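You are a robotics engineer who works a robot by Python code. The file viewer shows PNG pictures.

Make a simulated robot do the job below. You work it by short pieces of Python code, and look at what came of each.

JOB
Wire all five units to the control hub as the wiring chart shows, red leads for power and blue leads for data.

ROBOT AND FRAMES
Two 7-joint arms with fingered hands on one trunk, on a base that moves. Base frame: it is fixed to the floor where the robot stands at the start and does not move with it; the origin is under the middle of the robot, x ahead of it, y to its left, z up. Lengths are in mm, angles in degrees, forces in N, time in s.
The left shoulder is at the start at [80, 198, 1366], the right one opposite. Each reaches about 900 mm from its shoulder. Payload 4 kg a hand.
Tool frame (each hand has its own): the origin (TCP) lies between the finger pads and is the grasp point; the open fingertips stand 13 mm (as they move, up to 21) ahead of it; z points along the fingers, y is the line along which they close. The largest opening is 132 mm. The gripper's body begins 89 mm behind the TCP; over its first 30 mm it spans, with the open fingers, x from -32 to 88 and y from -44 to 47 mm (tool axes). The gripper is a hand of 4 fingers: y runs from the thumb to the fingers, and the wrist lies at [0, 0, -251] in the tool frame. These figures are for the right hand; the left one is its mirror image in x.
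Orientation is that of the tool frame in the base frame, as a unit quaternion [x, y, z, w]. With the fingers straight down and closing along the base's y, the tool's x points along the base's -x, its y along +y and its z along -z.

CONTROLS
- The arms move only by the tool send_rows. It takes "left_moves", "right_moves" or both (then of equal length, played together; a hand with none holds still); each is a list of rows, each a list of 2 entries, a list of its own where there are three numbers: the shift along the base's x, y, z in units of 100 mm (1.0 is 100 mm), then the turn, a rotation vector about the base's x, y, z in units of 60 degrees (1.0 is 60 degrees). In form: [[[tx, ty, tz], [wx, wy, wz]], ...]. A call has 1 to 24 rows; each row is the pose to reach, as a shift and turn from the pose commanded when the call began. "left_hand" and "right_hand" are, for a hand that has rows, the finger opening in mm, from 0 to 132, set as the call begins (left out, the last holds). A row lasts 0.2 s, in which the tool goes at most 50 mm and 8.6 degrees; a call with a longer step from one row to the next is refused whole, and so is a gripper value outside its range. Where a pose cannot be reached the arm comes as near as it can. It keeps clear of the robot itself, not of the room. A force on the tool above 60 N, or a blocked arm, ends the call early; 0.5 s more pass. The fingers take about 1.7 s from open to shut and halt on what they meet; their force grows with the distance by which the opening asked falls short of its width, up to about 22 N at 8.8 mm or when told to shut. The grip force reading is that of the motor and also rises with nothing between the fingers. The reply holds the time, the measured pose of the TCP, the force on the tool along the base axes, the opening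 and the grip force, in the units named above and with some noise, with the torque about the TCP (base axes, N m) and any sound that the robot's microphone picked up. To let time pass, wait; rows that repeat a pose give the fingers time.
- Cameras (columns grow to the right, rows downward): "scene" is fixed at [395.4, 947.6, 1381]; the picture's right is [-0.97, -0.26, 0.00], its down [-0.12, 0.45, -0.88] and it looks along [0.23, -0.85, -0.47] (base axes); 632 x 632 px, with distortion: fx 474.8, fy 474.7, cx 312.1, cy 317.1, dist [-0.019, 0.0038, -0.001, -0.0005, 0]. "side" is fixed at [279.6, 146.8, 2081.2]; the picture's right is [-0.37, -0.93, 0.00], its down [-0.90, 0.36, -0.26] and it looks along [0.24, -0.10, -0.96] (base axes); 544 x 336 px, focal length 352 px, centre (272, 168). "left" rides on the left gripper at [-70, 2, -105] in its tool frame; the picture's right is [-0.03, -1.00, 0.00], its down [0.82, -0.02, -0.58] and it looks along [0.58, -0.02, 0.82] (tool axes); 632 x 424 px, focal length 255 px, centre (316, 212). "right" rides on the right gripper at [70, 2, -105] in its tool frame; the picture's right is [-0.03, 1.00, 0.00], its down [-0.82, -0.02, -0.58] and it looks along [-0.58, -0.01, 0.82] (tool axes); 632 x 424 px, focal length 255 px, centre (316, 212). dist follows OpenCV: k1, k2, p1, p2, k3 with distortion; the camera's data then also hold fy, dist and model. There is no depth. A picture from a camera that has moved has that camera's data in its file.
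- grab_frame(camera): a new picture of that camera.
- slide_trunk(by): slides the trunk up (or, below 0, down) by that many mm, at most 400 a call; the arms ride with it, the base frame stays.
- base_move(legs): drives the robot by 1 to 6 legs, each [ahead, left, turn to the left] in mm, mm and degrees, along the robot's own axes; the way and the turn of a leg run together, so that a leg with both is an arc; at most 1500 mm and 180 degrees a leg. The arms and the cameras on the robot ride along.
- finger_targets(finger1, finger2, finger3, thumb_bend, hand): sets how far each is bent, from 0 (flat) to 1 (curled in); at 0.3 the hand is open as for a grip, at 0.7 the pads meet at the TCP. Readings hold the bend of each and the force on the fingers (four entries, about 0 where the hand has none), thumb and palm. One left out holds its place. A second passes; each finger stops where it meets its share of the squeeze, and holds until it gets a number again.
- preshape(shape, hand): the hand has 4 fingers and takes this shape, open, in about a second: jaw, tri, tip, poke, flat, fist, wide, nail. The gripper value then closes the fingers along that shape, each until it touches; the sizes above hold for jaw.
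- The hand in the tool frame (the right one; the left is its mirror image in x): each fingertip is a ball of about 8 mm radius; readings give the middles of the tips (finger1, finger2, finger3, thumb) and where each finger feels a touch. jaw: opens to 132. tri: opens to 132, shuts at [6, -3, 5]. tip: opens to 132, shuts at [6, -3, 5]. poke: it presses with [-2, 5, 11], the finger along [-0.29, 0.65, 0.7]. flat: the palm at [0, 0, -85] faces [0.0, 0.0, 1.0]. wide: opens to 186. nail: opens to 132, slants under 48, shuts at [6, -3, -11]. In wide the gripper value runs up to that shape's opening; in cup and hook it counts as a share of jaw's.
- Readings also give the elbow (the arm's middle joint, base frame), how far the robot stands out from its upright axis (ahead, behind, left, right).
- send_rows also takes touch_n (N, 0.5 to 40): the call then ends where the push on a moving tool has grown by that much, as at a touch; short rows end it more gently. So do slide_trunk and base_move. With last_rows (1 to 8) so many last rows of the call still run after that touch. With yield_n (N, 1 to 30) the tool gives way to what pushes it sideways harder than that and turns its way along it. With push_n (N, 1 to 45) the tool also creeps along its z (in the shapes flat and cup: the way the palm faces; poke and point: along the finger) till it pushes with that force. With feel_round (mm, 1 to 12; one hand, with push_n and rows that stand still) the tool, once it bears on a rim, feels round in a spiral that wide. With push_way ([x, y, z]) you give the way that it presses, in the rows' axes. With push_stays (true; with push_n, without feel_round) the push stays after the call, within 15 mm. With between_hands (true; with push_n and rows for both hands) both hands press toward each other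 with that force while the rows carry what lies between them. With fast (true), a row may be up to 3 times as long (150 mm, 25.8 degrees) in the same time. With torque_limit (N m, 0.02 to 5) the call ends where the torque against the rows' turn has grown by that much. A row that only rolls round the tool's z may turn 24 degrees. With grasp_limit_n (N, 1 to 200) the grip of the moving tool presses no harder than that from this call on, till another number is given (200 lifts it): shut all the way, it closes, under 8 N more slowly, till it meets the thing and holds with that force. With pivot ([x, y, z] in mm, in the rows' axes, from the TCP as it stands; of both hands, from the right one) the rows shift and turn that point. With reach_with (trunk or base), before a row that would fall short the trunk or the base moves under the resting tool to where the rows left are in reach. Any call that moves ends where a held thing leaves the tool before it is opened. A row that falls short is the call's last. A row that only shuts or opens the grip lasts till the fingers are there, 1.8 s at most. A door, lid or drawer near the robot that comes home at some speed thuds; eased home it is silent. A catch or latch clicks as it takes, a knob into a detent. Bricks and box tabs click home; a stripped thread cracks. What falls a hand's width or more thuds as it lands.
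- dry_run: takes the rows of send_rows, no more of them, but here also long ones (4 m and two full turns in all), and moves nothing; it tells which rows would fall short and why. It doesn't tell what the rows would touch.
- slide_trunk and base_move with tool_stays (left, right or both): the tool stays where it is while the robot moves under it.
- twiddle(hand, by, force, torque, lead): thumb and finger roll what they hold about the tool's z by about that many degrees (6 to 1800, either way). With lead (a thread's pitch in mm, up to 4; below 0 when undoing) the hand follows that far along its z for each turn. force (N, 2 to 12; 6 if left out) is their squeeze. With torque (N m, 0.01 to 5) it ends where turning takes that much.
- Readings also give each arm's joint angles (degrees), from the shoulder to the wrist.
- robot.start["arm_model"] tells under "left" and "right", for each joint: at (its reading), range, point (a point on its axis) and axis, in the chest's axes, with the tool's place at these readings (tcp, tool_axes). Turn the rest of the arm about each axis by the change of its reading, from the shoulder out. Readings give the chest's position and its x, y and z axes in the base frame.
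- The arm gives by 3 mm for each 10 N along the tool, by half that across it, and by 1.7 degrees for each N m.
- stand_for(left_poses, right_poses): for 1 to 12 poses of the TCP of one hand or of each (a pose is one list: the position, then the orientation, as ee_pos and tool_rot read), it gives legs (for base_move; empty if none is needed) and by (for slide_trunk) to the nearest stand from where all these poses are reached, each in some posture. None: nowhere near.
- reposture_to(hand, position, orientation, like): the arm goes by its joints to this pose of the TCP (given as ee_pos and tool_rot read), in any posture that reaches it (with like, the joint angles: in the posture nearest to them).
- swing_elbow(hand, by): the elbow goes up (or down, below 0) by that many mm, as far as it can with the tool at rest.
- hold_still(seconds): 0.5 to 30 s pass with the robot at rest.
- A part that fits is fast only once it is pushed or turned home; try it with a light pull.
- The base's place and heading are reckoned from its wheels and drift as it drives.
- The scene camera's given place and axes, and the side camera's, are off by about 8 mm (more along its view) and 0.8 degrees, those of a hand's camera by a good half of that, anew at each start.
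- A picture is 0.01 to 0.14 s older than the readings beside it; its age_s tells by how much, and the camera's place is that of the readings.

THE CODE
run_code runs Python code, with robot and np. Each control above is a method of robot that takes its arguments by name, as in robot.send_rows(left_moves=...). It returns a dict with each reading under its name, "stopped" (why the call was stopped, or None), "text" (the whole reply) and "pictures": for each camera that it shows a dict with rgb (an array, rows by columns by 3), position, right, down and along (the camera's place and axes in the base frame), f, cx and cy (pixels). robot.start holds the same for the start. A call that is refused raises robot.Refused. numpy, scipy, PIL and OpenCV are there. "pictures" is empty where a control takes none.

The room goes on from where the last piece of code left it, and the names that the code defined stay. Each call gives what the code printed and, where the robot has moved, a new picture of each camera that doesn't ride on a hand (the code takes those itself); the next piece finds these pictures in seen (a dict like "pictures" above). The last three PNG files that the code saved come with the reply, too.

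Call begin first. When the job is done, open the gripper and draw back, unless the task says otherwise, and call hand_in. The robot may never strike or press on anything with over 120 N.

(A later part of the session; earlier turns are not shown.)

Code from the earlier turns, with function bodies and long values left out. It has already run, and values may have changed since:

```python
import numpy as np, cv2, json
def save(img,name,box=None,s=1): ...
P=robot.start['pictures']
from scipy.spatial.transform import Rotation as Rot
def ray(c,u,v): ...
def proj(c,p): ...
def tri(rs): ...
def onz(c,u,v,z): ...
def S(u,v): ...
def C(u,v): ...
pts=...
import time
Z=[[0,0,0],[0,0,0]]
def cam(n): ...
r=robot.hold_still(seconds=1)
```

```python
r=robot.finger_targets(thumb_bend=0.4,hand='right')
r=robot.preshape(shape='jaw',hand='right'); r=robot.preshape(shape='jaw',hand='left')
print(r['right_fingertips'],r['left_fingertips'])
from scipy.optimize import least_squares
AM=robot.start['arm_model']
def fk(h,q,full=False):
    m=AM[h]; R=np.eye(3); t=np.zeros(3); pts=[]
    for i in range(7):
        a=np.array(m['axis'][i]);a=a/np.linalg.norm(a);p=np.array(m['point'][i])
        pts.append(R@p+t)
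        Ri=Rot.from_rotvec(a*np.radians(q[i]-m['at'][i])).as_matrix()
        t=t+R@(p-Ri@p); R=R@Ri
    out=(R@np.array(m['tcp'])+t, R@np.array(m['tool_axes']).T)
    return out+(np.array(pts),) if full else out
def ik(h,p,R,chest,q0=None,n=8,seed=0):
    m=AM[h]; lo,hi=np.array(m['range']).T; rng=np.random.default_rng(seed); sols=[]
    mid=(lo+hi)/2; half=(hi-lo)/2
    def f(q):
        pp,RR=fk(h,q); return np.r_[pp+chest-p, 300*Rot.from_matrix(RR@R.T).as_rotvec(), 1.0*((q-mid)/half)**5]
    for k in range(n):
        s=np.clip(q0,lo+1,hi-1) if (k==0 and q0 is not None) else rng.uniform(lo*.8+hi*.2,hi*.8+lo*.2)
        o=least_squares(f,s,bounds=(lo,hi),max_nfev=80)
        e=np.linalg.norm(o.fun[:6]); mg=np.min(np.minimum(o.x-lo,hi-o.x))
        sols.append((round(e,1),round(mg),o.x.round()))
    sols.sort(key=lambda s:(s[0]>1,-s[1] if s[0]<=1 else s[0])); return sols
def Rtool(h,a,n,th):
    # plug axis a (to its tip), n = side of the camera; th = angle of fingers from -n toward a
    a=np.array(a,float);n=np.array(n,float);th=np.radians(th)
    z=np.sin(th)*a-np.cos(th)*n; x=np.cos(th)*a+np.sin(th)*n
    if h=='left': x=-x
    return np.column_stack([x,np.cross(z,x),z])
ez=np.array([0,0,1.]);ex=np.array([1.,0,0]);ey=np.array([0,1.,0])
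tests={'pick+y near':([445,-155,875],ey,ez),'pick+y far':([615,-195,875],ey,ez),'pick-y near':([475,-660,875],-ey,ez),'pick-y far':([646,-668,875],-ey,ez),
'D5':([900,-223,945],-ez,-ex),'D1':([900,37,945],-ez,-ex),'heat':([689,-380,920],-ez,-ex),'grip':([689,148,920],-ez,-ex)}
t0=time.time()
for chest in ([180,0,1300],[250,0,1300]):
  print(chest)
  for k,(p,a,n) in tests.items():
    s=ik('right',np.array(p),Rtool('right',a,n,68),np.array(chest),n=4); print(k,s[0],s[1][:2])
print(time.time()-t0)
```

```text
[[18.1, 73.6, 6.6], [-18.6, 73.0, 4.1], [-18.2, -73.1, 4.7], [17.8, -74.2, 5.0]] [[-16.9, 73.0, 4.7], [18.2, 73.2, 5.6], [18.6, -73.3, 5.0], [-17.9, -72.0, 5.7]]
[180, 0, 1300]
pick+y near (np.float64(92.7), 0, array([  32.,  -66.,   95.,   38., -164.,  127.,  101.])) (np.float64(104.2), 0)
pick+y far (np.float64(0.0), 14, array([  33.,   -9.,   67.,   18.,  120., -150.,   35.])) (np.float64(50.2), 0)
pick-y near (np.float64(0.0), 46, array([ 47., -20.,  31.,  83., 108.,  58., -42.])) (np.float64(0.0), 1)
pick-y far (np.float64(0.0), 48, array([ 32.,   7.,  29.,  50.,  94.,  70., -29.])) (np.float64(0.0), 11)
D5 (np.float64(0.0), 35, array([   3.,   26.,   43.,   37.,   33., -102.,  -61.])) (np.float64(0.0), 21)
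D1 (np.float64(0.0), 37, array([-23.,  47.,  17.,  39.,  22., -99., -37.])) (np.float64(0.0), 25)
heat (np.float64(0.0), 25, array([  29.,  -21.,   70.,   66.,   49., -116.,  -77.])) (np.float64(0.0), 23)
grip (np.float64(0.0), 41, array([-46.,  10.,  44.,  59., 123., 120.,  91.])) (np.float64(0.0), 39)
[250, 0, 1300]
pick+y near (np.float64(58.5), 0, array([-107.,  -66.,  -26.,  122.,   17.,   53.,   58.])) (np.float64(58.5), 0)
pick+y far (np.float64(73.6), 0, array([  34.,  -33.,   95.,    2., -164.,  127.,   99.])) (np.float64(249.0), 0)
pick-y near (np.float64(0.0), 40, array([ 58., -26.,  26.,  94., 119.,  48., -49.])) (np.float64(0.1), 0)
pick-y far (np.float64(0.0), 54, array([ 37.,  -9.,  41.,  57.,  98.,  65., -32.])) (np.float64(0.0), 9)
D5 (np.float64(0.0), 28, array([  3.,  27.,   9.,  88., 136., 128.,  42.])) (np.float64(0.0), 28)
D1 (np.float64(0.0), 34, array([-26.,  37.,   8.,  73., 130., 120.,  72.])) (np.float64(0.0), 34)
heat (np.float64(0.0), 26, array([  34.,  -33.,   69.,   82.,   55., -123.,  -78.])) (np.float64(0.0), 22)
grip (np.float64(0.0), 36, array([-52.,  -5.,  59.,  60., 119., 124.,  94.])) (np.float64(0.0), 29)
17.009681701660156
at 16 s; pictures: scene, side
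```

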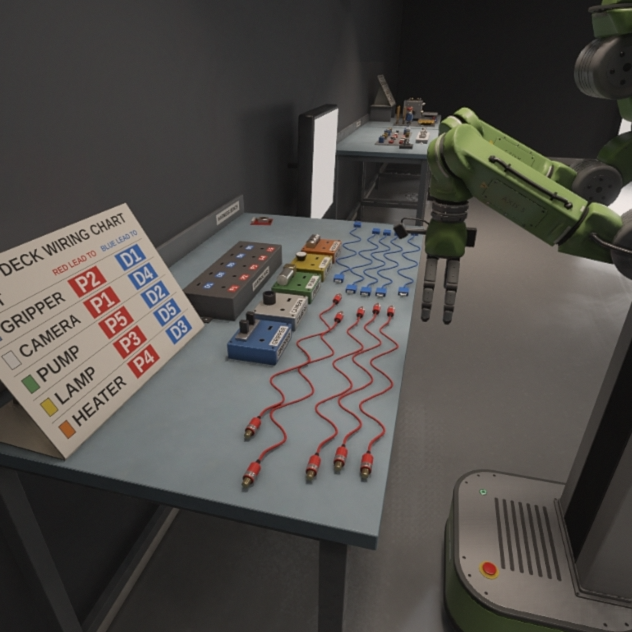

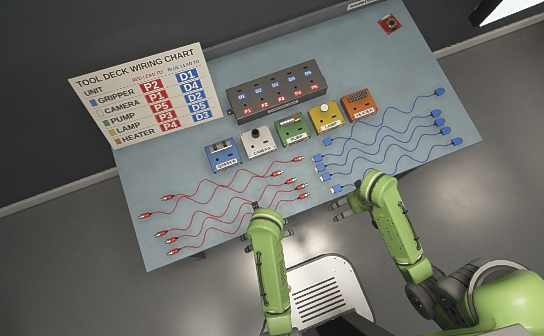

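```python
ST={'r':r}
def upd(r):
    if 'left_ee_pos' in r: ST['r']=r
    return r
def pose(h,r=None):
    r=r or ST['r']; return np.array(r[h+'_ee_pos'],float),Rot.from_quat(r[h+'_tool_rot']).as_matrix()
def mkrows(p0,R0,p1,R1,step=35,astep=7,minn=1):
    dv=np.array(p1)-p0; w=Rot.from_matrix(R1@R0.T).as_rotvec()
    n=int(max(minn,np.ceil(np.linalg.norm(dv)/step),np.ceil(np.degrees(np.linalg.norm(w))/astep)))
    return [[list(dv*(i/n)/100),list(np.degrees(w)*(i/n)/60)] for i in range(1,n+1)]
def send(h,rows,hand=None,**kw):
    a={h+'_moves':[[[float(x) for x in t],[float(x) for x in w]] for t,w in rows]}
    if hand is not None: a[h+'_hand']=hand
    return upd(robot.send_rows(**a,**kw))
def dry(h,p1,R1):
    p0,R0=pose(h); rows=mkrows(p0,R0,p1,R1,step=50,astep=8)
    if len(rows)>24:
        idx=np.linspace(0,len(rows)-1,24).round().astype(int); rows=[rows[i] for i in idx]
    return robot.dry_run(**{h+'_moves':[[[float(x) for x in t],[float(x) for x in w]] for t,w in rows]})
def goto(h,p1,R1=None,hand=None,step=35,astep=7,**kw):
    p1=np.array(p1,float)
    for it in range(6):
        p0,R0=pose(h)
        if R1 is None: R1=R0
        rows=mkrows(p0,R0,p1,R1,step,astep)
        r=send(h,rows[:24],hand,**kw); hand=None
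        if r['stopped']: print('STOPPED',r['stopped']); return r
        if len(rows)<=24: break
    p,R=pose(h); e=np.linalg.norm(p-p1); a=np.degrees(Rot.from_matrix(R@R1.T).magnitude())
    if e>4 or a>2: print('goto off',h,round(e,1),round(a,1),[l for l in r['text'].split('\n') if not l.startswith(('left_','right_','chest','trunk','robot x','stands','time'))])
    return r
def rel(h,d,w=(0,0,0),n=None,hand=None,hold=0,**kw):
    d=np.array(d,float);w=np.array(w,float)
    n=n or int(max(1,np.ceil(np.linalg.norm(d)/25),np.ceil(np.linalg.norm(w)/6)))
    rows=[[d*(i/n)/100,w*(i/n)/60] for i in range(1,n+1)]; rows+= [rows[-1]]*hold
    r=send(h,rows,hand,**kw)
    if r['stopped']: print('STOPPED',r['stopped'])
    return r
def extra(r): return [l for l in r['text'].split('\n') if not l.startswith(('left_','right_','chest','trunk','robot x','stands','time','left joints','right joints'))]
def show(h,r=None):
    r=r or ST['r']; print(h,r[h+'_ee_pos'],'F',r[h+'_wrist_force'],'open',r[h+'_opening'],'ff',r[h+'_finger forces'],'q',r[h+'_joint angles'],'elb',r[h+'_elbow'],extra(r))
V=[]
def snap(h,name=None,s=2,box=None):
    c=cam(h); c['h']=h; c['tp'],c['tR']=pose(h); c['base']=ST['r']['robot x, y, heading']; V.append(c)
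    if name: save(c,name,box,s)
    return c
def Rz(a): return Rot.from_euler('z',a,degrees=True).as_matrix()
def Ry(a): return Rot.from_euler('y',a,degrees=True).as_matrix()
def Rx(a): return Rot.from_euler('x',a,degrees=True).as_matrix()
RD={'right':Rtool('right',-ez,-ex,90),'left':Rtool('left',-ez,-ex,90)}
print(RD)
print(dry('right',[500,-130,960],RD['right'])['text'])
goto('right',[500,-130,960],RD['right']); show('right'); snap('right','a.png')
```

```text
{'right': array([[-1., -0.,  0.],
       [-0.,  1.,  0.],
       [-0.,  0., -1.]]), 'left': array([[ 1.,  0.,  0.],
       [ 0., -1.,  0.],
       [ 0.,  0., -1.]])}
every row is in reach
right fingertips at the last pose, as now bent (base frame): [[482.0, -56.0, 954.0], [518.0, -57.0, 955.0], [518.0, -203.0, 955.0], [482.0, -204.0, 955.0]]
right [499.5, -131.4, 959.1] F [-0.5, 0.2, -0.3] open 131.8 ff [0.0, 0.0, 0.1, 0.1, 0.1, 0.0] q [-9.1, -11.3, 66.6, 55.2, 123.3, 143.6, 42.4] elb [203.1, -177.0, 1138.8] []
at 18 s; pictures: scene, side, a.png
```

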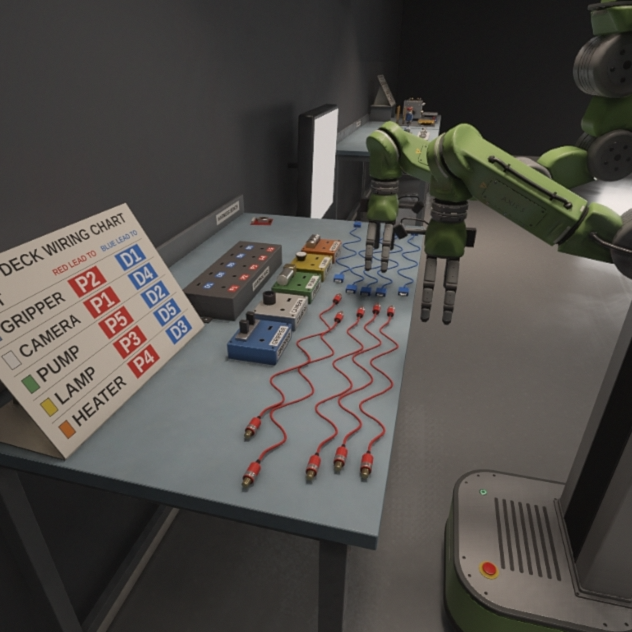

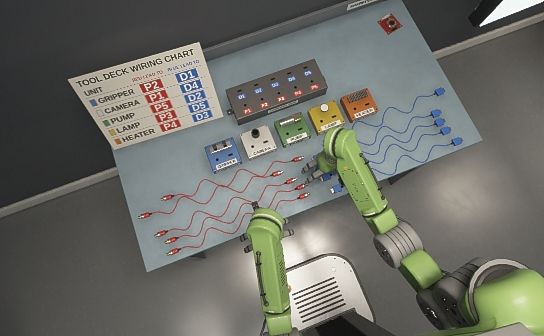

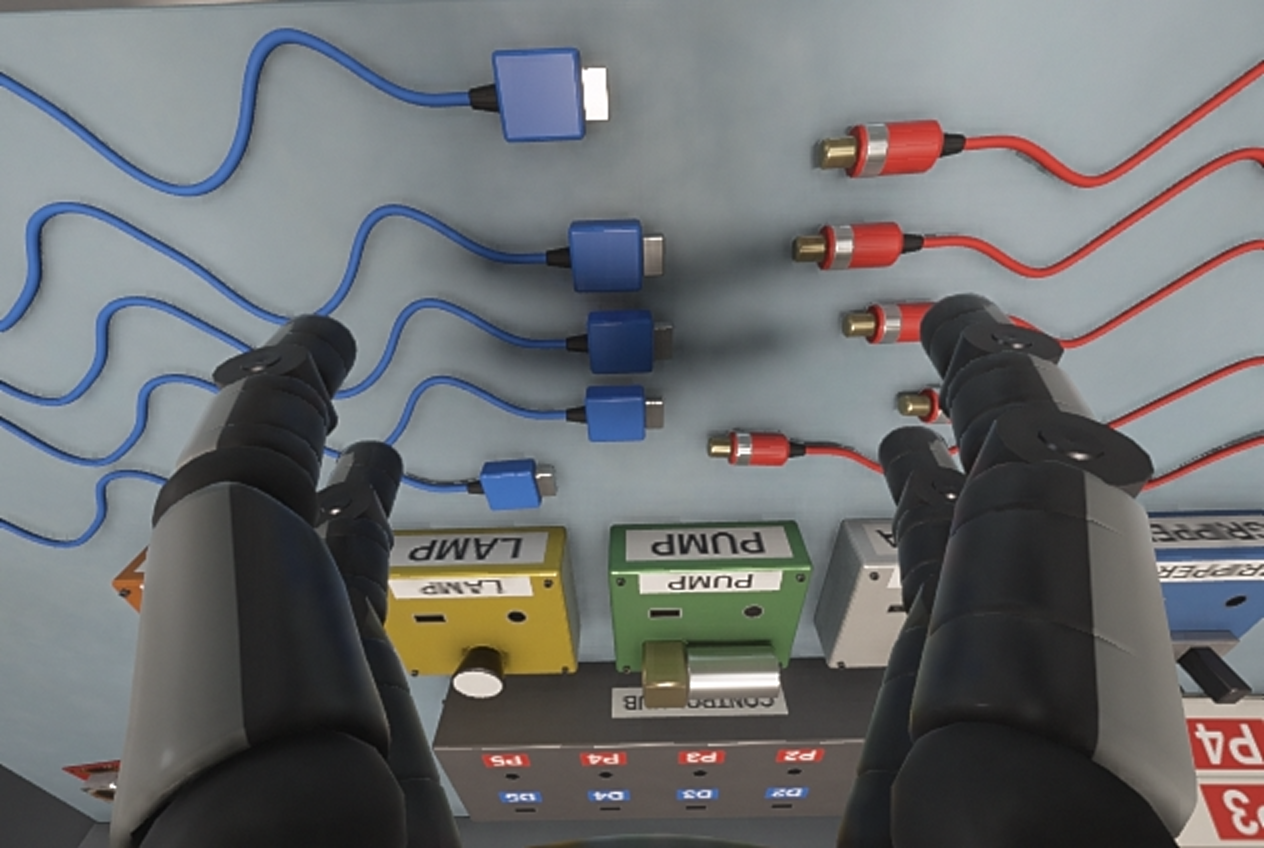

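```python
h='right'
for i,(p,R) in enumerate([([560,-130,975],Rz(35)@RD[h]),([600,-150,990],Rz(-35)@RD[h]),([580,-60,1040],Ry(-15)@RD[h]),([640,-200,1000],Rx(12)@RD[h]),([720,-100,965],Ry(-10)@RD[h])]):
    d=dry(h,p,R)['text']
    if not d.startswith('every'): print(i,d); continue
    goto(h,p,R); show(h); c=snap(h)
save(V[-1],'a.png',s=2); save(V[-1],'b.png',(216,60,416,220),6)
save(V[-4],'c.png',s=2)
```

```text
right [560.5, -127.5, 974.7] F [0.4, 0.2, 0.2] open 131.8 ff [0.1, 0.1, 0.0, 0.0, 0.0, 0.0] q [-8.0, 3.9, 63.5, 39.5, 129.5, 135.6, 12.1] elb [259.6, -171.3, 1175.9] []
right [601.3, -151.3, 990.6] F [0.0, 0.3, -0.2] open 131.8 ff [0.0, 0.1, 0.0, 0.1, 0.0, 0.0] q [-5.1, 19.2, 45.3, 45.5, 124.4, 142.2, 74.9] elb [301.6, -175.6, 1174.9] []
right [579.2, -59.2, 1040.9] F [-0.3, 1.0, 0.3] open 131.8 ff [0.0, 0.0, 0.1, 0.1, 0.0, 0.0] q [-17.7, 3.3, 58.3, 59.7, 123.8, 136.4, 54.0] elb [246.8, -145.3, 1158.8] []
right [640.2, -201.0, 999.8] F [0.5, 0.8, 0.9] open 131.8 ff [0.0, 0.0, 0.1, 0.0, 0.0, 0.1] q [5.8, 30.0, 39.3, 35.3, 143.5, 132.9, 38.3] elb [332.3, -223.0, 1203.0] []
right [719.3, -99.8, 964.6] F [-0.2, 0.3, -0.6] open 131.8 ff [0.0, 0.0, 0.0, 0.1, 0.0, 0.0] q [-9.3, 50.6, 13.5, 29.9, 146.9, 101.8, 67.6] elb [373.8, -150.6, 1226.6] []
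at 27 s; pictures: scene, side, a.png, b.png, c.png
```

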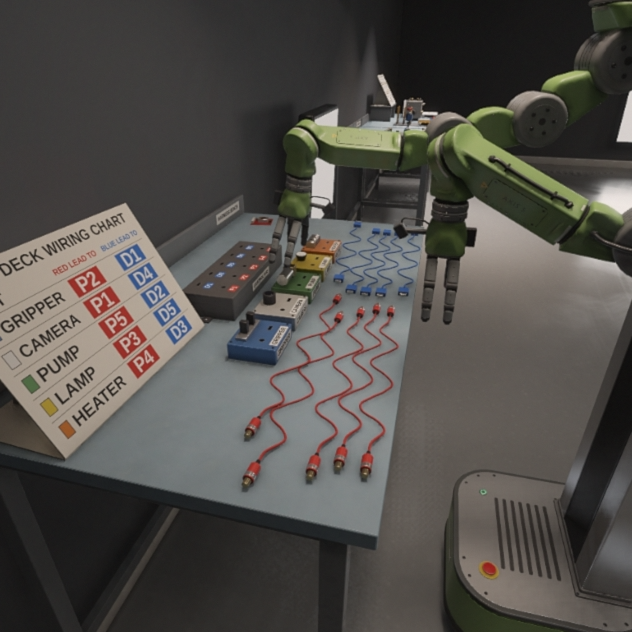

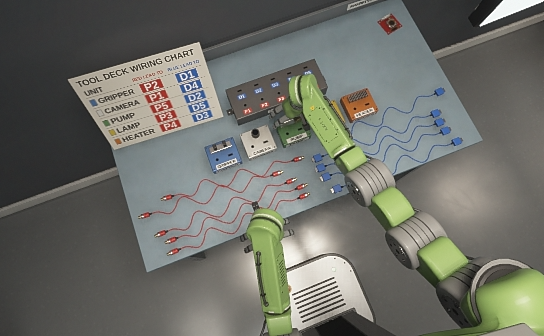

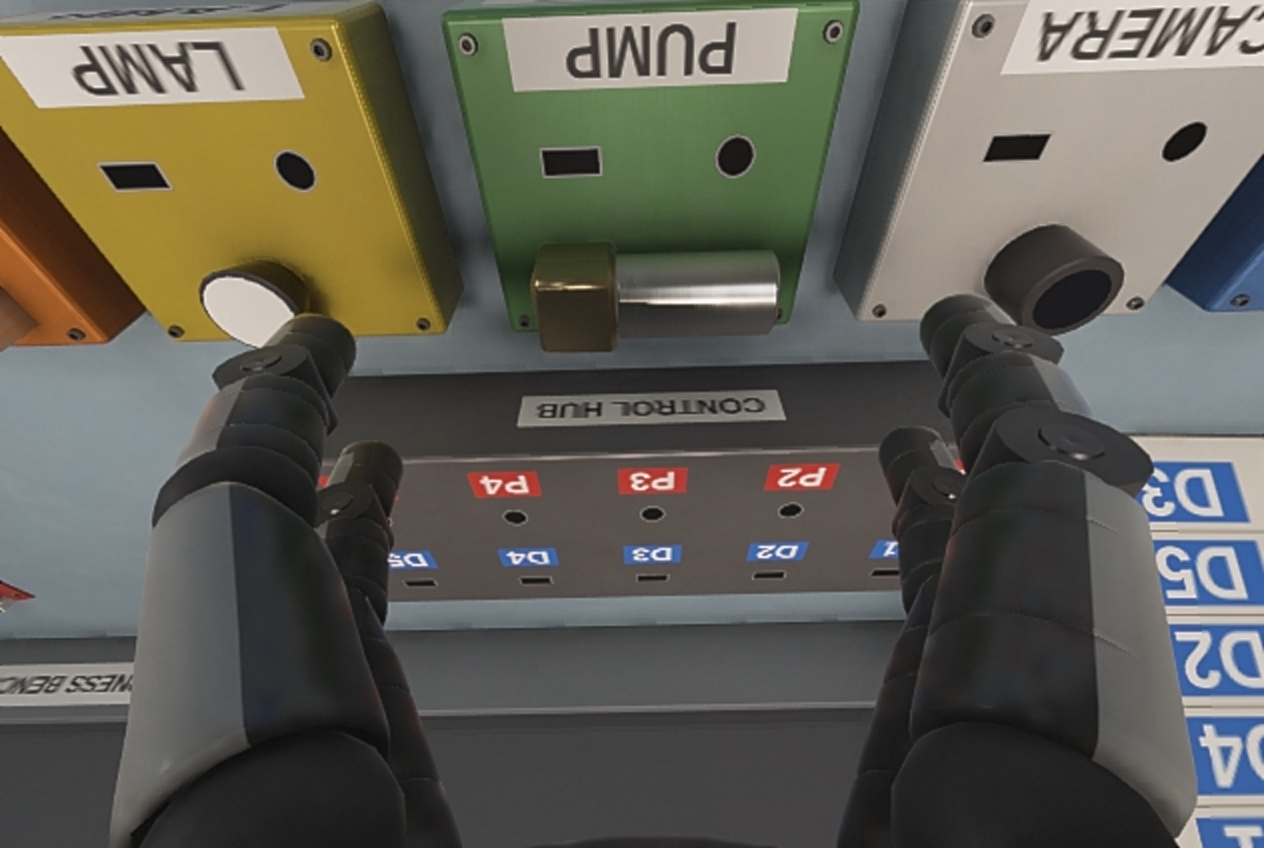

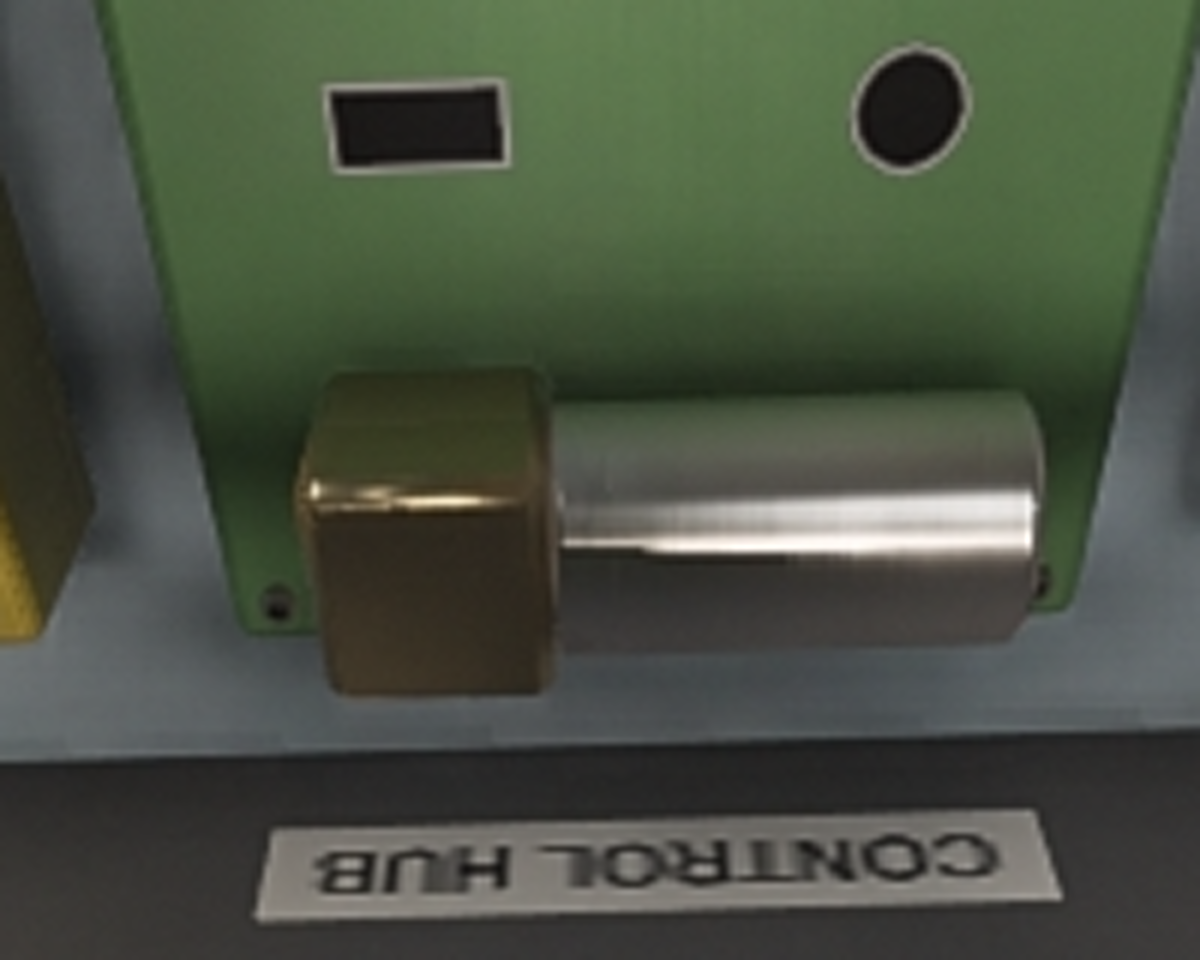

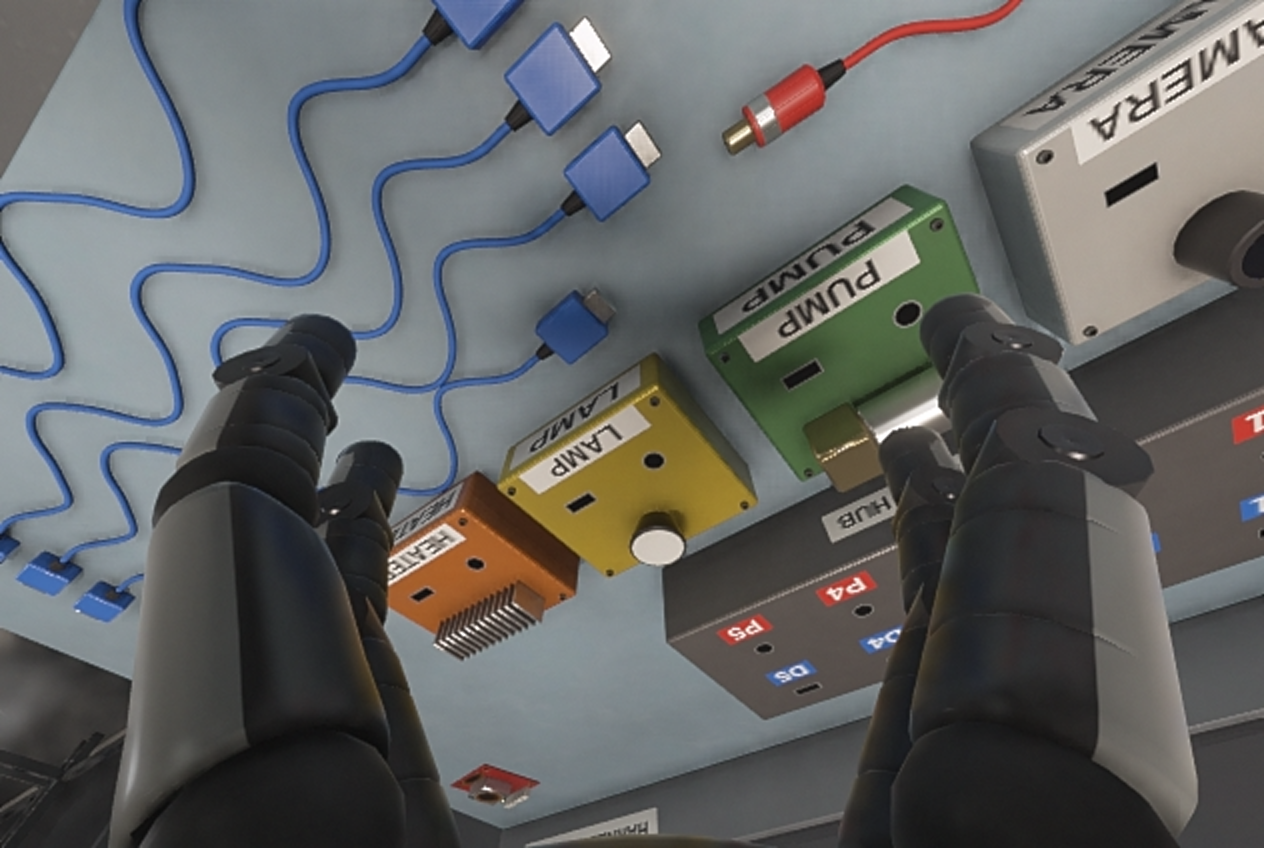

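```python
SOCK={}
for i,n in enumerate(['grip','cam','pump','lamp','heat']):
    SOCK[n+'P']=np.array([689,197-132*i,900.]);SOCK[n+'D']=np.array([689,148-132*i,900.])
    SOCK['P%d'%(i+1)]=np.array([838,37-65*i,925.]);SOCK['D%d'%(i+1)]=np.array([900,37-65*i,925.])
# nominal camera mount in tool frame
def mount(c):
    Rc=np.column_stack([c['right'],c['down'],c['along']]); return c['tR'].T@(np.array(c['position'])-c['tp']), c['tR'].T@Rc
for c in V: print(mount(c)[0],Rot.from_matrix(mount(c)[1]).as_rotvec(degrees=True))
c0=cam('right');c1=cam('right');print(c0['position'],c1['position'],c0['along'],c1['along'],c0['age_s'],np.abs(c0['rgb'].astype(int)-c1['rgb']).mean())
def rect(c,ctr,half=20,res=0.25,z=None,hy=None):
    # top view: up = +x, left = +y
    hy=hy or half
    xs=ctr[0]+half-(np.arange(int(2*half/res))+.5)*res; ys=ctr[1]+hy-(np.arange(int(2*hy/res))+.5)*res
    X,Y=np.meshgrid(xs,ys,indexing='ij'); pts=np.stack([X,Y,np.full_like(X,ctr[2] if z is None else z)],-1).reshape(-1,3)
    uv=proj(c,pts).reshape(X.shape+(2,)).astype(np.float32)
    return cv2.remap(c['rgb'],uv[...,0],uv[...,1],cv2.INTER_CUBIC),X,Y
ims=[rect(c,[780,-80,900],170,0.8,hy=280)[0] for c in V]
save(np.vstack([np.hstack(ims[0:2]),np.hstack(ims[2:4]),np.hstack(ims[4:6])]),'a.png')
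```

```text
[  68.32    2.96 -104.46] [-27.42 -27.99  88.19]
[  68.34    0.57 -106.18] [-27.26 -27.99  88.26]
[  68.67    2.9  -104.57] [-27.27 -28.06  88.26]
[  68.83    2.04 -105.  ] [-27.45 -28.08  88.15]
[  69.06    0.59 -105.46] [-27.32 -27.92  88.11]
[  67.75    2.25 -104.52] [-27.31 -28.12  88.32]
[ 635.   -97.9 1056.3] [ 635.   -97.9 1056.3] [ 0.71 -0.01 -0.71] [ 0.71 -0.01 -0.71] 0.032 4.848588886235173
at 27 s; pictures: a.png
```

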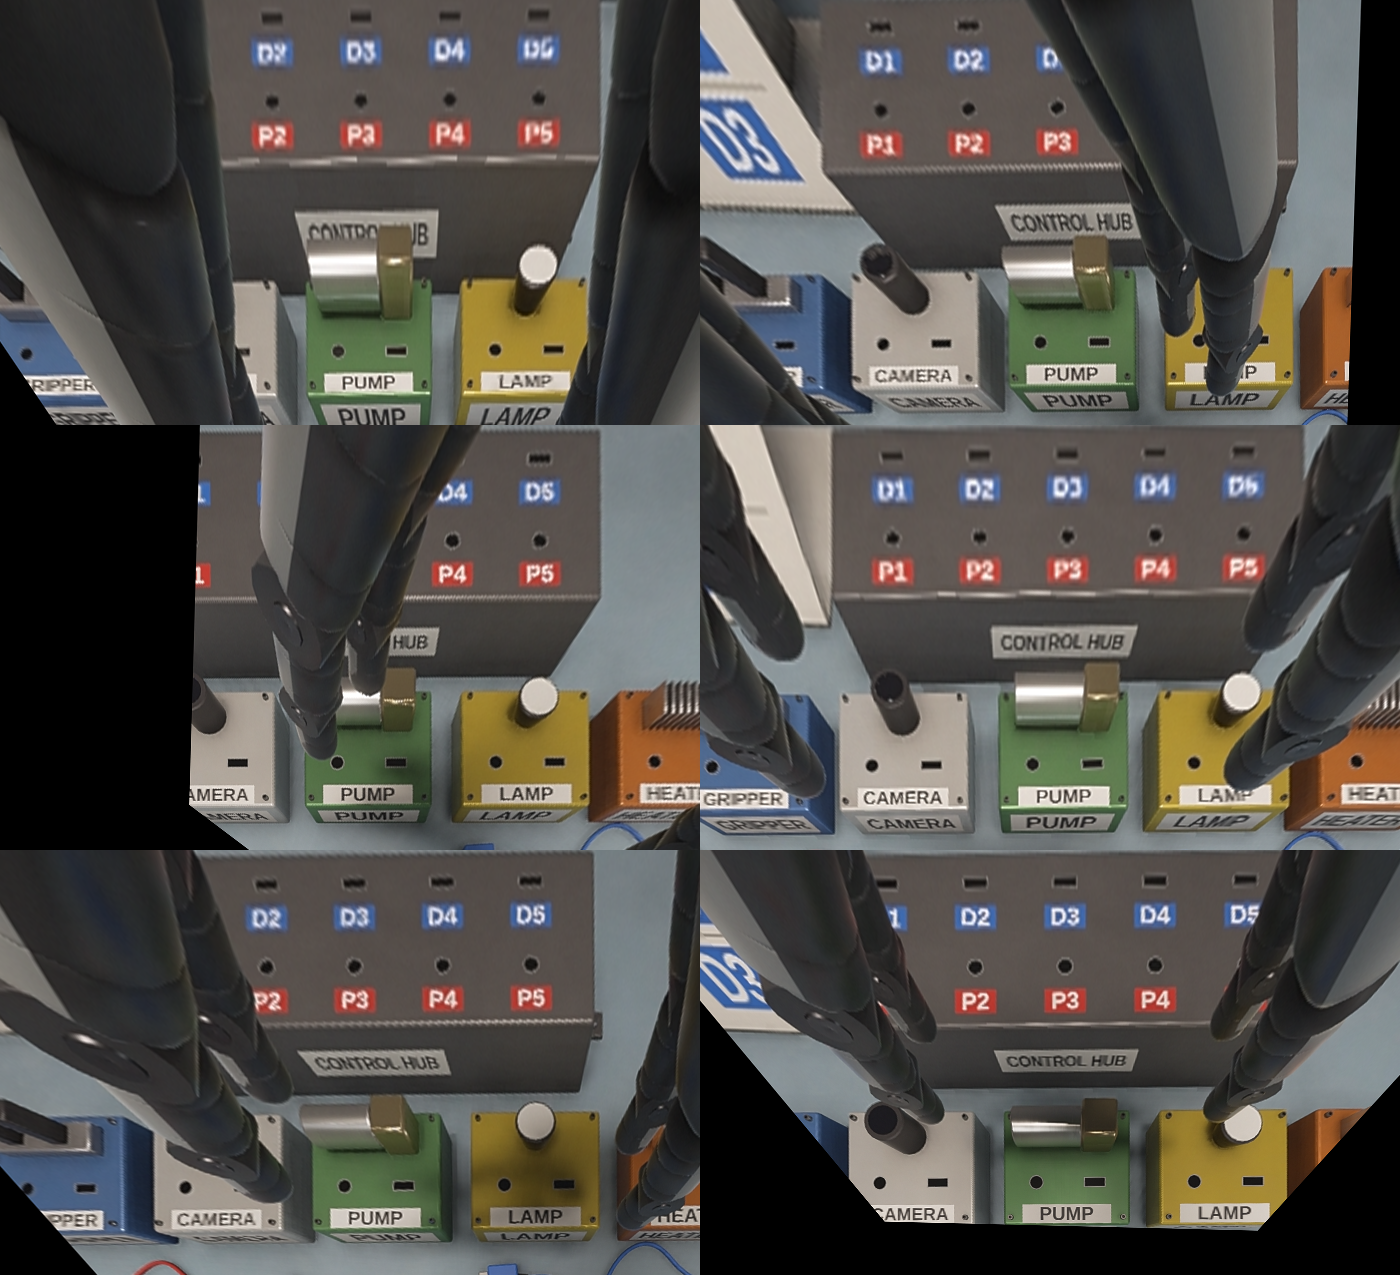

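```python
L=[]
for i in range(12):
    t0=time.time(); r=upd(robot.hold_still(seconds=0.5)); t1=time.time(); c=cam('right'); t2=time.time()
    p,R=pose('right'); pf,Rf=fk('right',r['right_joint angles']); ch=np.array(r['chest position']); CA=np.array(r['chest axes']).T
    c['tp'],c['tR']=p,R
    print(p,ch+CA@pf,c['position'],mount(c)[0],r['right_wrist_force'],r.get('right_mean force'),round(t1-t0,1),round(t2-t1,1))
```

```text
[719.6 -99.5 964.2] [ 718.98 -100.06  964.87] [ 635.3  -97.6 1056. ] [  67.73    2.05 -104.62] [0.7, 0.6, -0.2] [0.17, 0.26, 0.19] 0.5 0.9
[ 720.2 -100.   963.9] [ 719.04 -100.    964.81] [ 635.4  -97.6 1055.9] [  68.42    2.55 -104.76] [0.0, 0.3, 0.1] [0.24, -0.21, 0.02] 0.5 0.8
[ 720.1 -100.1  964. ] [ 718.98 -100.06  964.87] [ 635.3  -97.6 1055.9] [  68.43    2.65 -104.66] [0.8, 0.2, -0.3] [-0.17, -0.13, -0.48] 0.6 0.7
[ 720.1 -100.1  964. ] [ 718.98 -100.06  964.87] [ 635.3  -97.6 1055.9] [  68.43    2.65 -104.66] [-0.4, -0.2, -0.2] [0.15, 0.18, 0.23] 0.5 0.7
[ 720.2 -100.1  964. ] [ 718.94 -100.06  964.8 ] [ 635.3  -97.6 1055.9] [  68.53    2.65 -104.67] [-1.2, -0.5, -0.1] [-0.1, -0.12, 0.1] 0.6 0.7
[ 720.2 -100.1  964. ] [ 718.94 -100.06  964.8 ] [ 635.3  -97.6 1055.9] [  68.53    2.65 -104.67] [-1.0, 0.5, -0.7] [-0.03, 0.08, -0.06] 0.4 0.7
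[ 720.1 -100.   964. ] [ 718.94 -100.06  964.8 ] [ 635.3  -97.6 1055.9] [  68.43    2.55 -104.66] [0.2, -0.3, -0.5] [-0.16, 0.28, 0.12] 0.4 0.7
[ 720.1 -100.   964. ] [ 718.94 -100.06  964.8 ] [ 635.3  -97.6 1055.9] [  68.43    2.55 -104.66] [0.2, -0.4, -1.0] [-0.27, -0.57, 0.21] 0.4 0.6
[ 720.2 -100.   964. ] [ 718.94 -100.06  964.8 ] [ 635.3  -97.6 1055.9] [  68.53    2.55 -104.67] [0.8, -0.3, 0.0] [0.23, 0.22, -0.15] 0.4 0.7
[ 720.1 -100.   964. ] [ 718.94 -100.06  964.8 ] [ 635.3  -97.6 1055.9] [  68.43    2.55 -104.66] [0.0, 0.3, 0.5] [-0.01, -0.09, 0.62] 0.4 0.7
[ 720.1 -100.1  964. ] [ 718.94 -100.06  964.8 ] [ 635.3  -97.6 1055.9] [  68.43    2.65 -104.66] [-0.1, 0.2, 0.4] [0.32, 0.08, -0.16] 0.4 0.6
[ 720.1 -100.1  964. ] [ 718.94 -100.06  964.8 ] [ 635.3  -97.6 1055.9] [  68.43    2.65 -104.66] [0.7, 0.8, -0.1] [-0.25, 0.02, -0.15] 0.4 0.6
at 33 s; pictures: scene, side
```

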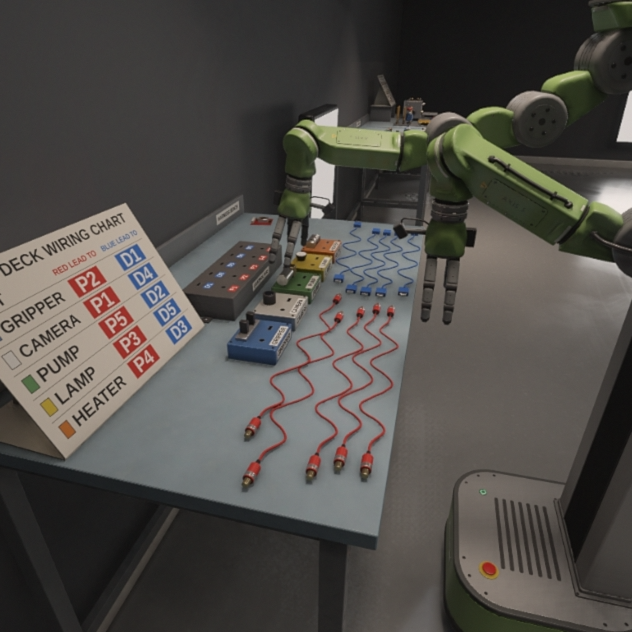

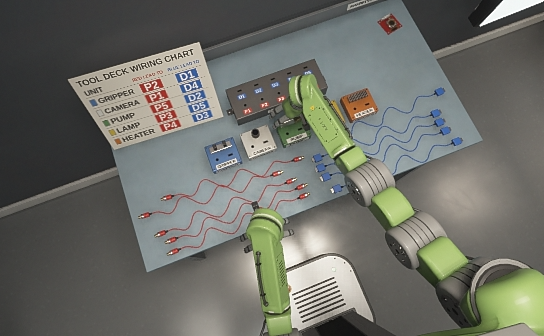

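```python
h='right'
goto(h,[520,-160,1020],RD[h])
upd(robot.preshape(shape='nail',hand=h))
for o in (60,50,44,40,36):
    r=send(h,[Z]*4,hand=o); print(o,r[h+'_fingertips'],r[h+'_bend'])
for b in (0.55,0.58,0.61,0.64):
    r=upd(robot.finger_targets(finger2=b,finger3=b,hand=h)); r=upd(robot.hold_still(seconds=0.5)); print(b,r[h+'_fingertips'],r[h+'_bend'],r[h+'_opening'])
save(cam(h),'a.png',s=2)
```

```text
60 [[17.9, 37.8, -3.1], [-18.1, 37.4, -2.7], [-17.8, -37.8, -3.1], [18.2, -37.3, -3.2]] [0.53, 0.54, 0.54, 0.4]
50 [[17.6, 33.2, -10.1], [-17.9, 33.6, -9.5], [-17.6, -33.7, -9.8], [18.5, -32.8, -10.0]] [0.58, 0.58, 0.58, 0.41]
44 [[18.4, 30.5, -10.6], [-17.6, 29.7, -10.6], [-17.7, -30.0, -10.3], [18.6, -29.5, -10.9]] [0.61, 0.61, 0.61, 0.43]
40 [[17.7, 28.0, -9.1], [-18.3, 28.2, -11.2], [-17.6, -28.2, -11.5], [17.7, -28.3, -10.0]] [0.62, 0.62, 0.62, 0.47]
36 [[18.3, 26.4, -11.5], [-17.1, 26.6, -10.4], [-17.8, -25.8, -10.5], [18.6, -25.5, -11.5]] [0.64, 0.64, 0.64, 0.48]
0.55 [[18.3, 26.4, -11.5], [-17.8, 28.1, 3.9], [-18.1, -28.8, 3.6], [18.6, -25.5, -11.5]] [0.64, 0.58, 0.58, 0.48] 37.2
0.58 [[18.3, 26.4, -11.5], [-18.2, 29.9, 5.1], [-17.7, -29.6, 4.3], [18.3, -25.9, -10.7]] [0.64, 0.57, 0.57, 0.4] 37.4
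0.61 [[18.3, 26.4, -11.5], [-18.4, 22.6, 5.1], [-18.3, -22.8, 5.3], [17.8, -25.8, -11.3]] [0.64, 0.61, 0.61, 0.4] 37.4
0.64 [[18.3, 26.4, -11.5], [-17.9, 18.1, 5.0], [-18.1, -18.2, 5.2], [17.8, -25.8, -11.3]] [0.64, 0.64, 0.64, 0.4] 37.4
at 50 s; pictures: scene, side, a.png
```

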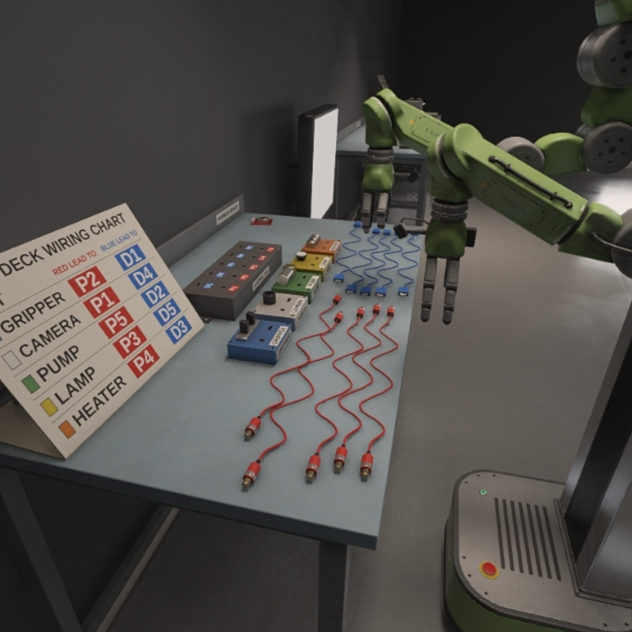

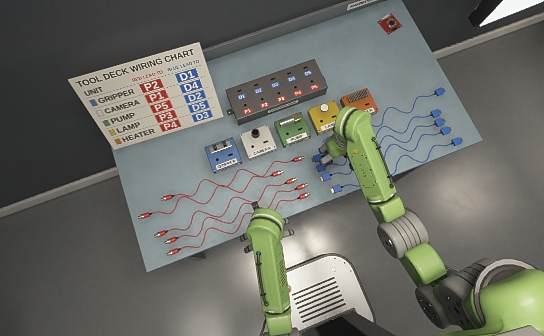

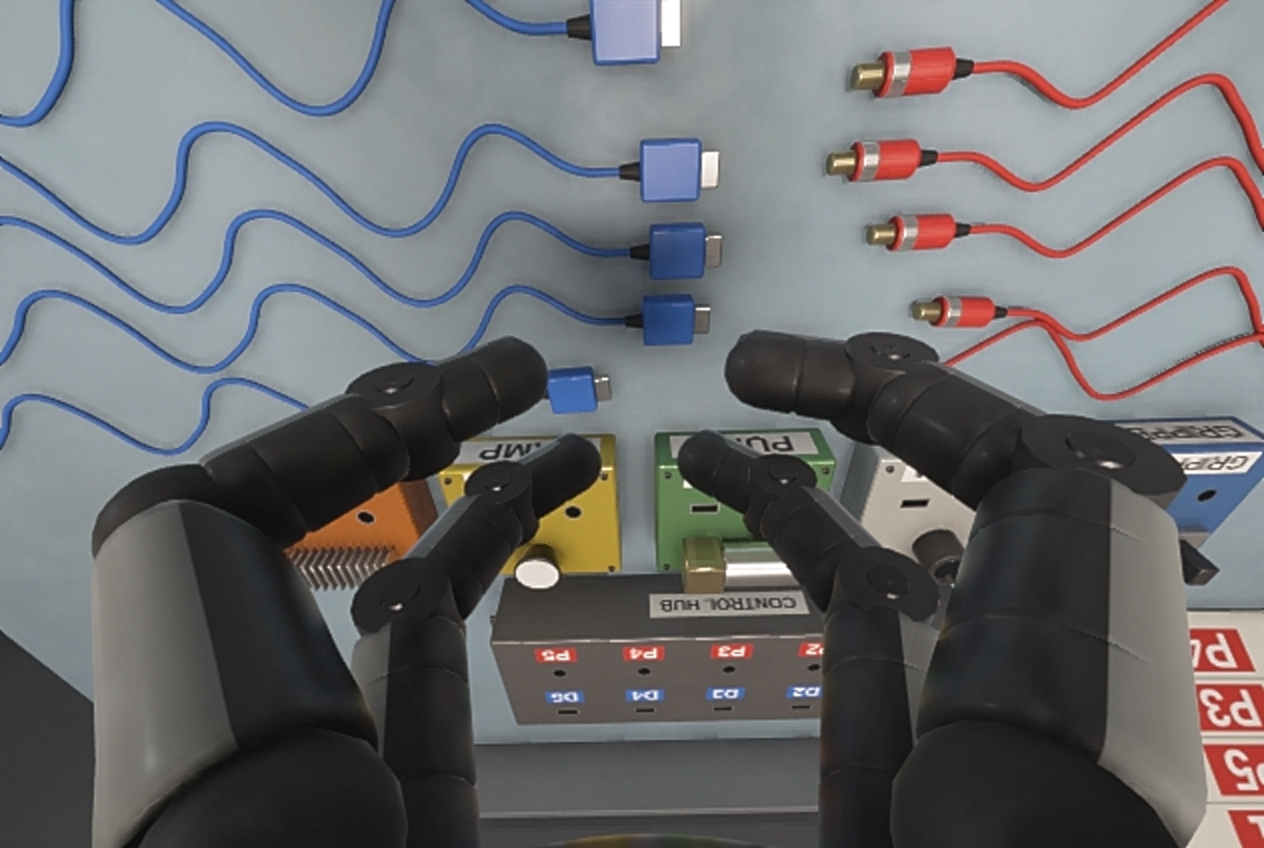

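```python
upd(robot.preshape(shape='wide',hand='right'))
pl,Rl=pose('left'); print(dry('left',[280,380,1060],Rl)['text'])
goto('left',[280,380,1060],Rl,hand=40); show('left')
r=upd(robot.base_move(legs=[[160,-60,0]])); print(r['robot x, y, heading'],extra(r),r['stopped'])
V=[]
def snap(h,name=None,s=2,box=None,wait=0.8):
    if wait: upd(robot.hold_still(seconds=wait))
    c=cam(h); c['h']=h; c['tp'],c['tR']=pose(h); c['base']=ST['r']['robot x, y, heading']; V.append(c)
    if name: save(c,name,box,s)
    return c
h='right'
for i,(p,R) in enumerate([([680,-200,1000],RD[h]),([720,-300,980],Rz(-30)@RD[h]),([700,-330,980],Rz(50)@RD[h]),([740,-200,975],Rz(70)@Ry(-20)@RD[h]),([830,-170,990],Ry(-20)@RD[h]),([890,-90,990],Ry(-25)@RD[h]),([830,-20,1000],Rz(25)@Ry(-20)@RD[h]),([700,60,1000],Rz(20)@Ry(-10)@RD[h]),([690,-40,980],Rz(-25)@Ry(-25)@RD[h]),([640,-100,1060],Rz(-50)@RD[h])]):
    d=dry(h,p,R)['text']
    if not d.startswith('every'): print(i,d); continue
    goto(h,p,R); c=snap(h); print(i,mount(c)[0],ST['r']['right_joint angles'])
ims=[c['rgb'] for c in V]; ims+= [ims[0]*0]*(12-len(ims))
save(np.vstack([np.hstack(ims[i:i+3]) for i in (0,3,6,9)]),'a.png')
```

```text
left hand would fall short: row 3, 4, 5, 6 (row 3: the arm would meet the robot's body; short by 37.0 mm and 0.0 degrees; no clear posture reaches the last pose from here; it does with the base -71.0 mm ahead and -71.0 to the left; it does with the tool turned by [0.0, -30.0, 0.0] degrees about the base axes; with reach_with the robot looks for a place from which the rows are in reach)
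left fingertips at the last pose, as now bent (base frame): [[297.0, 453.0, 1054.0], [261.0, 453.0, 1054.0], [261.0, 305.0, 1054.0], [297.0, 305.0, 1054.0]]
goto off left 173.7 0.2 ["left hand out of reach, approached as far as the arm can: row 3 (row 3: the arm would meet the robot's body; short by 4.0 mm and 0.0 degrees)", "left joints allow a turn about the tool's z of: [10.0, -340.0]"]
left [332.9, 221.4, 1012.9] F [0.1, 0.5, 0.0] open 83.2 ff [0.0, 0.0, 0.0, 0.0, 0.0, 0.0] q [5.7, -60.7, 87.1, 88.5, 115.6, 153.4, -160.3] elb [39.2, 192.7, 1168.9] ["left hand out of reach, approached as far as the arm can: row 3 (row 3: the arm would meet the robot's body; short by 4.0 mm and 0.0 degrees)"]
[157.1, -58.1, -0.2] [] None
0 [  68.79    2.61 -104.33] [-7.4, -5.1, 65.4, 52.8, 119.6, 148.4, 36.9]
1 [  68.27    3.36 -104.05] [5.1, 8.7, 48.9, 52.9, 123.5, 143.1, 58.4]
2 [  69.56    0.82 -102.34] [8.9, 0.3, 64.0, 42.4, 128.6, 136.4, -20.2]
3 [  68.33    1.41 -104.25] [3.1, 3.3, 53.4, 50.2, 156.3, 124.2, -22.0]
4 [  69.44    2.05 -103.66] [-9.8, 18.4, 38.6, 51.5, 142.3, 107.7, 65.0]
5 [  68.13    2.93 -103.62] [-17.0, 36.9, 23.4, 39.9, 145.8, 90.8, 80.1]
6 [  69.02    1.55 -103.1 ] [-21.1, 29.3, 32.4, 43.6, 149.0, 102.8, 54.3]
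7 [  67.68    1.08 -104.26] [-35.5, 18.4, 42.9, 48.5, 133.9, 124.3, 61.2]
8 [  69.19    2.22 -102.96] [-36.0, 0.7, 43.9, 68.4, 115.3, 123.5, 101.7]
9 [  69.22    3.96 -105.02] [-21.2, -7.8, 78.7, 47.5, 104.7, 165.0, 85.8]
at 80 s; pictures: scene, side, a.png
```

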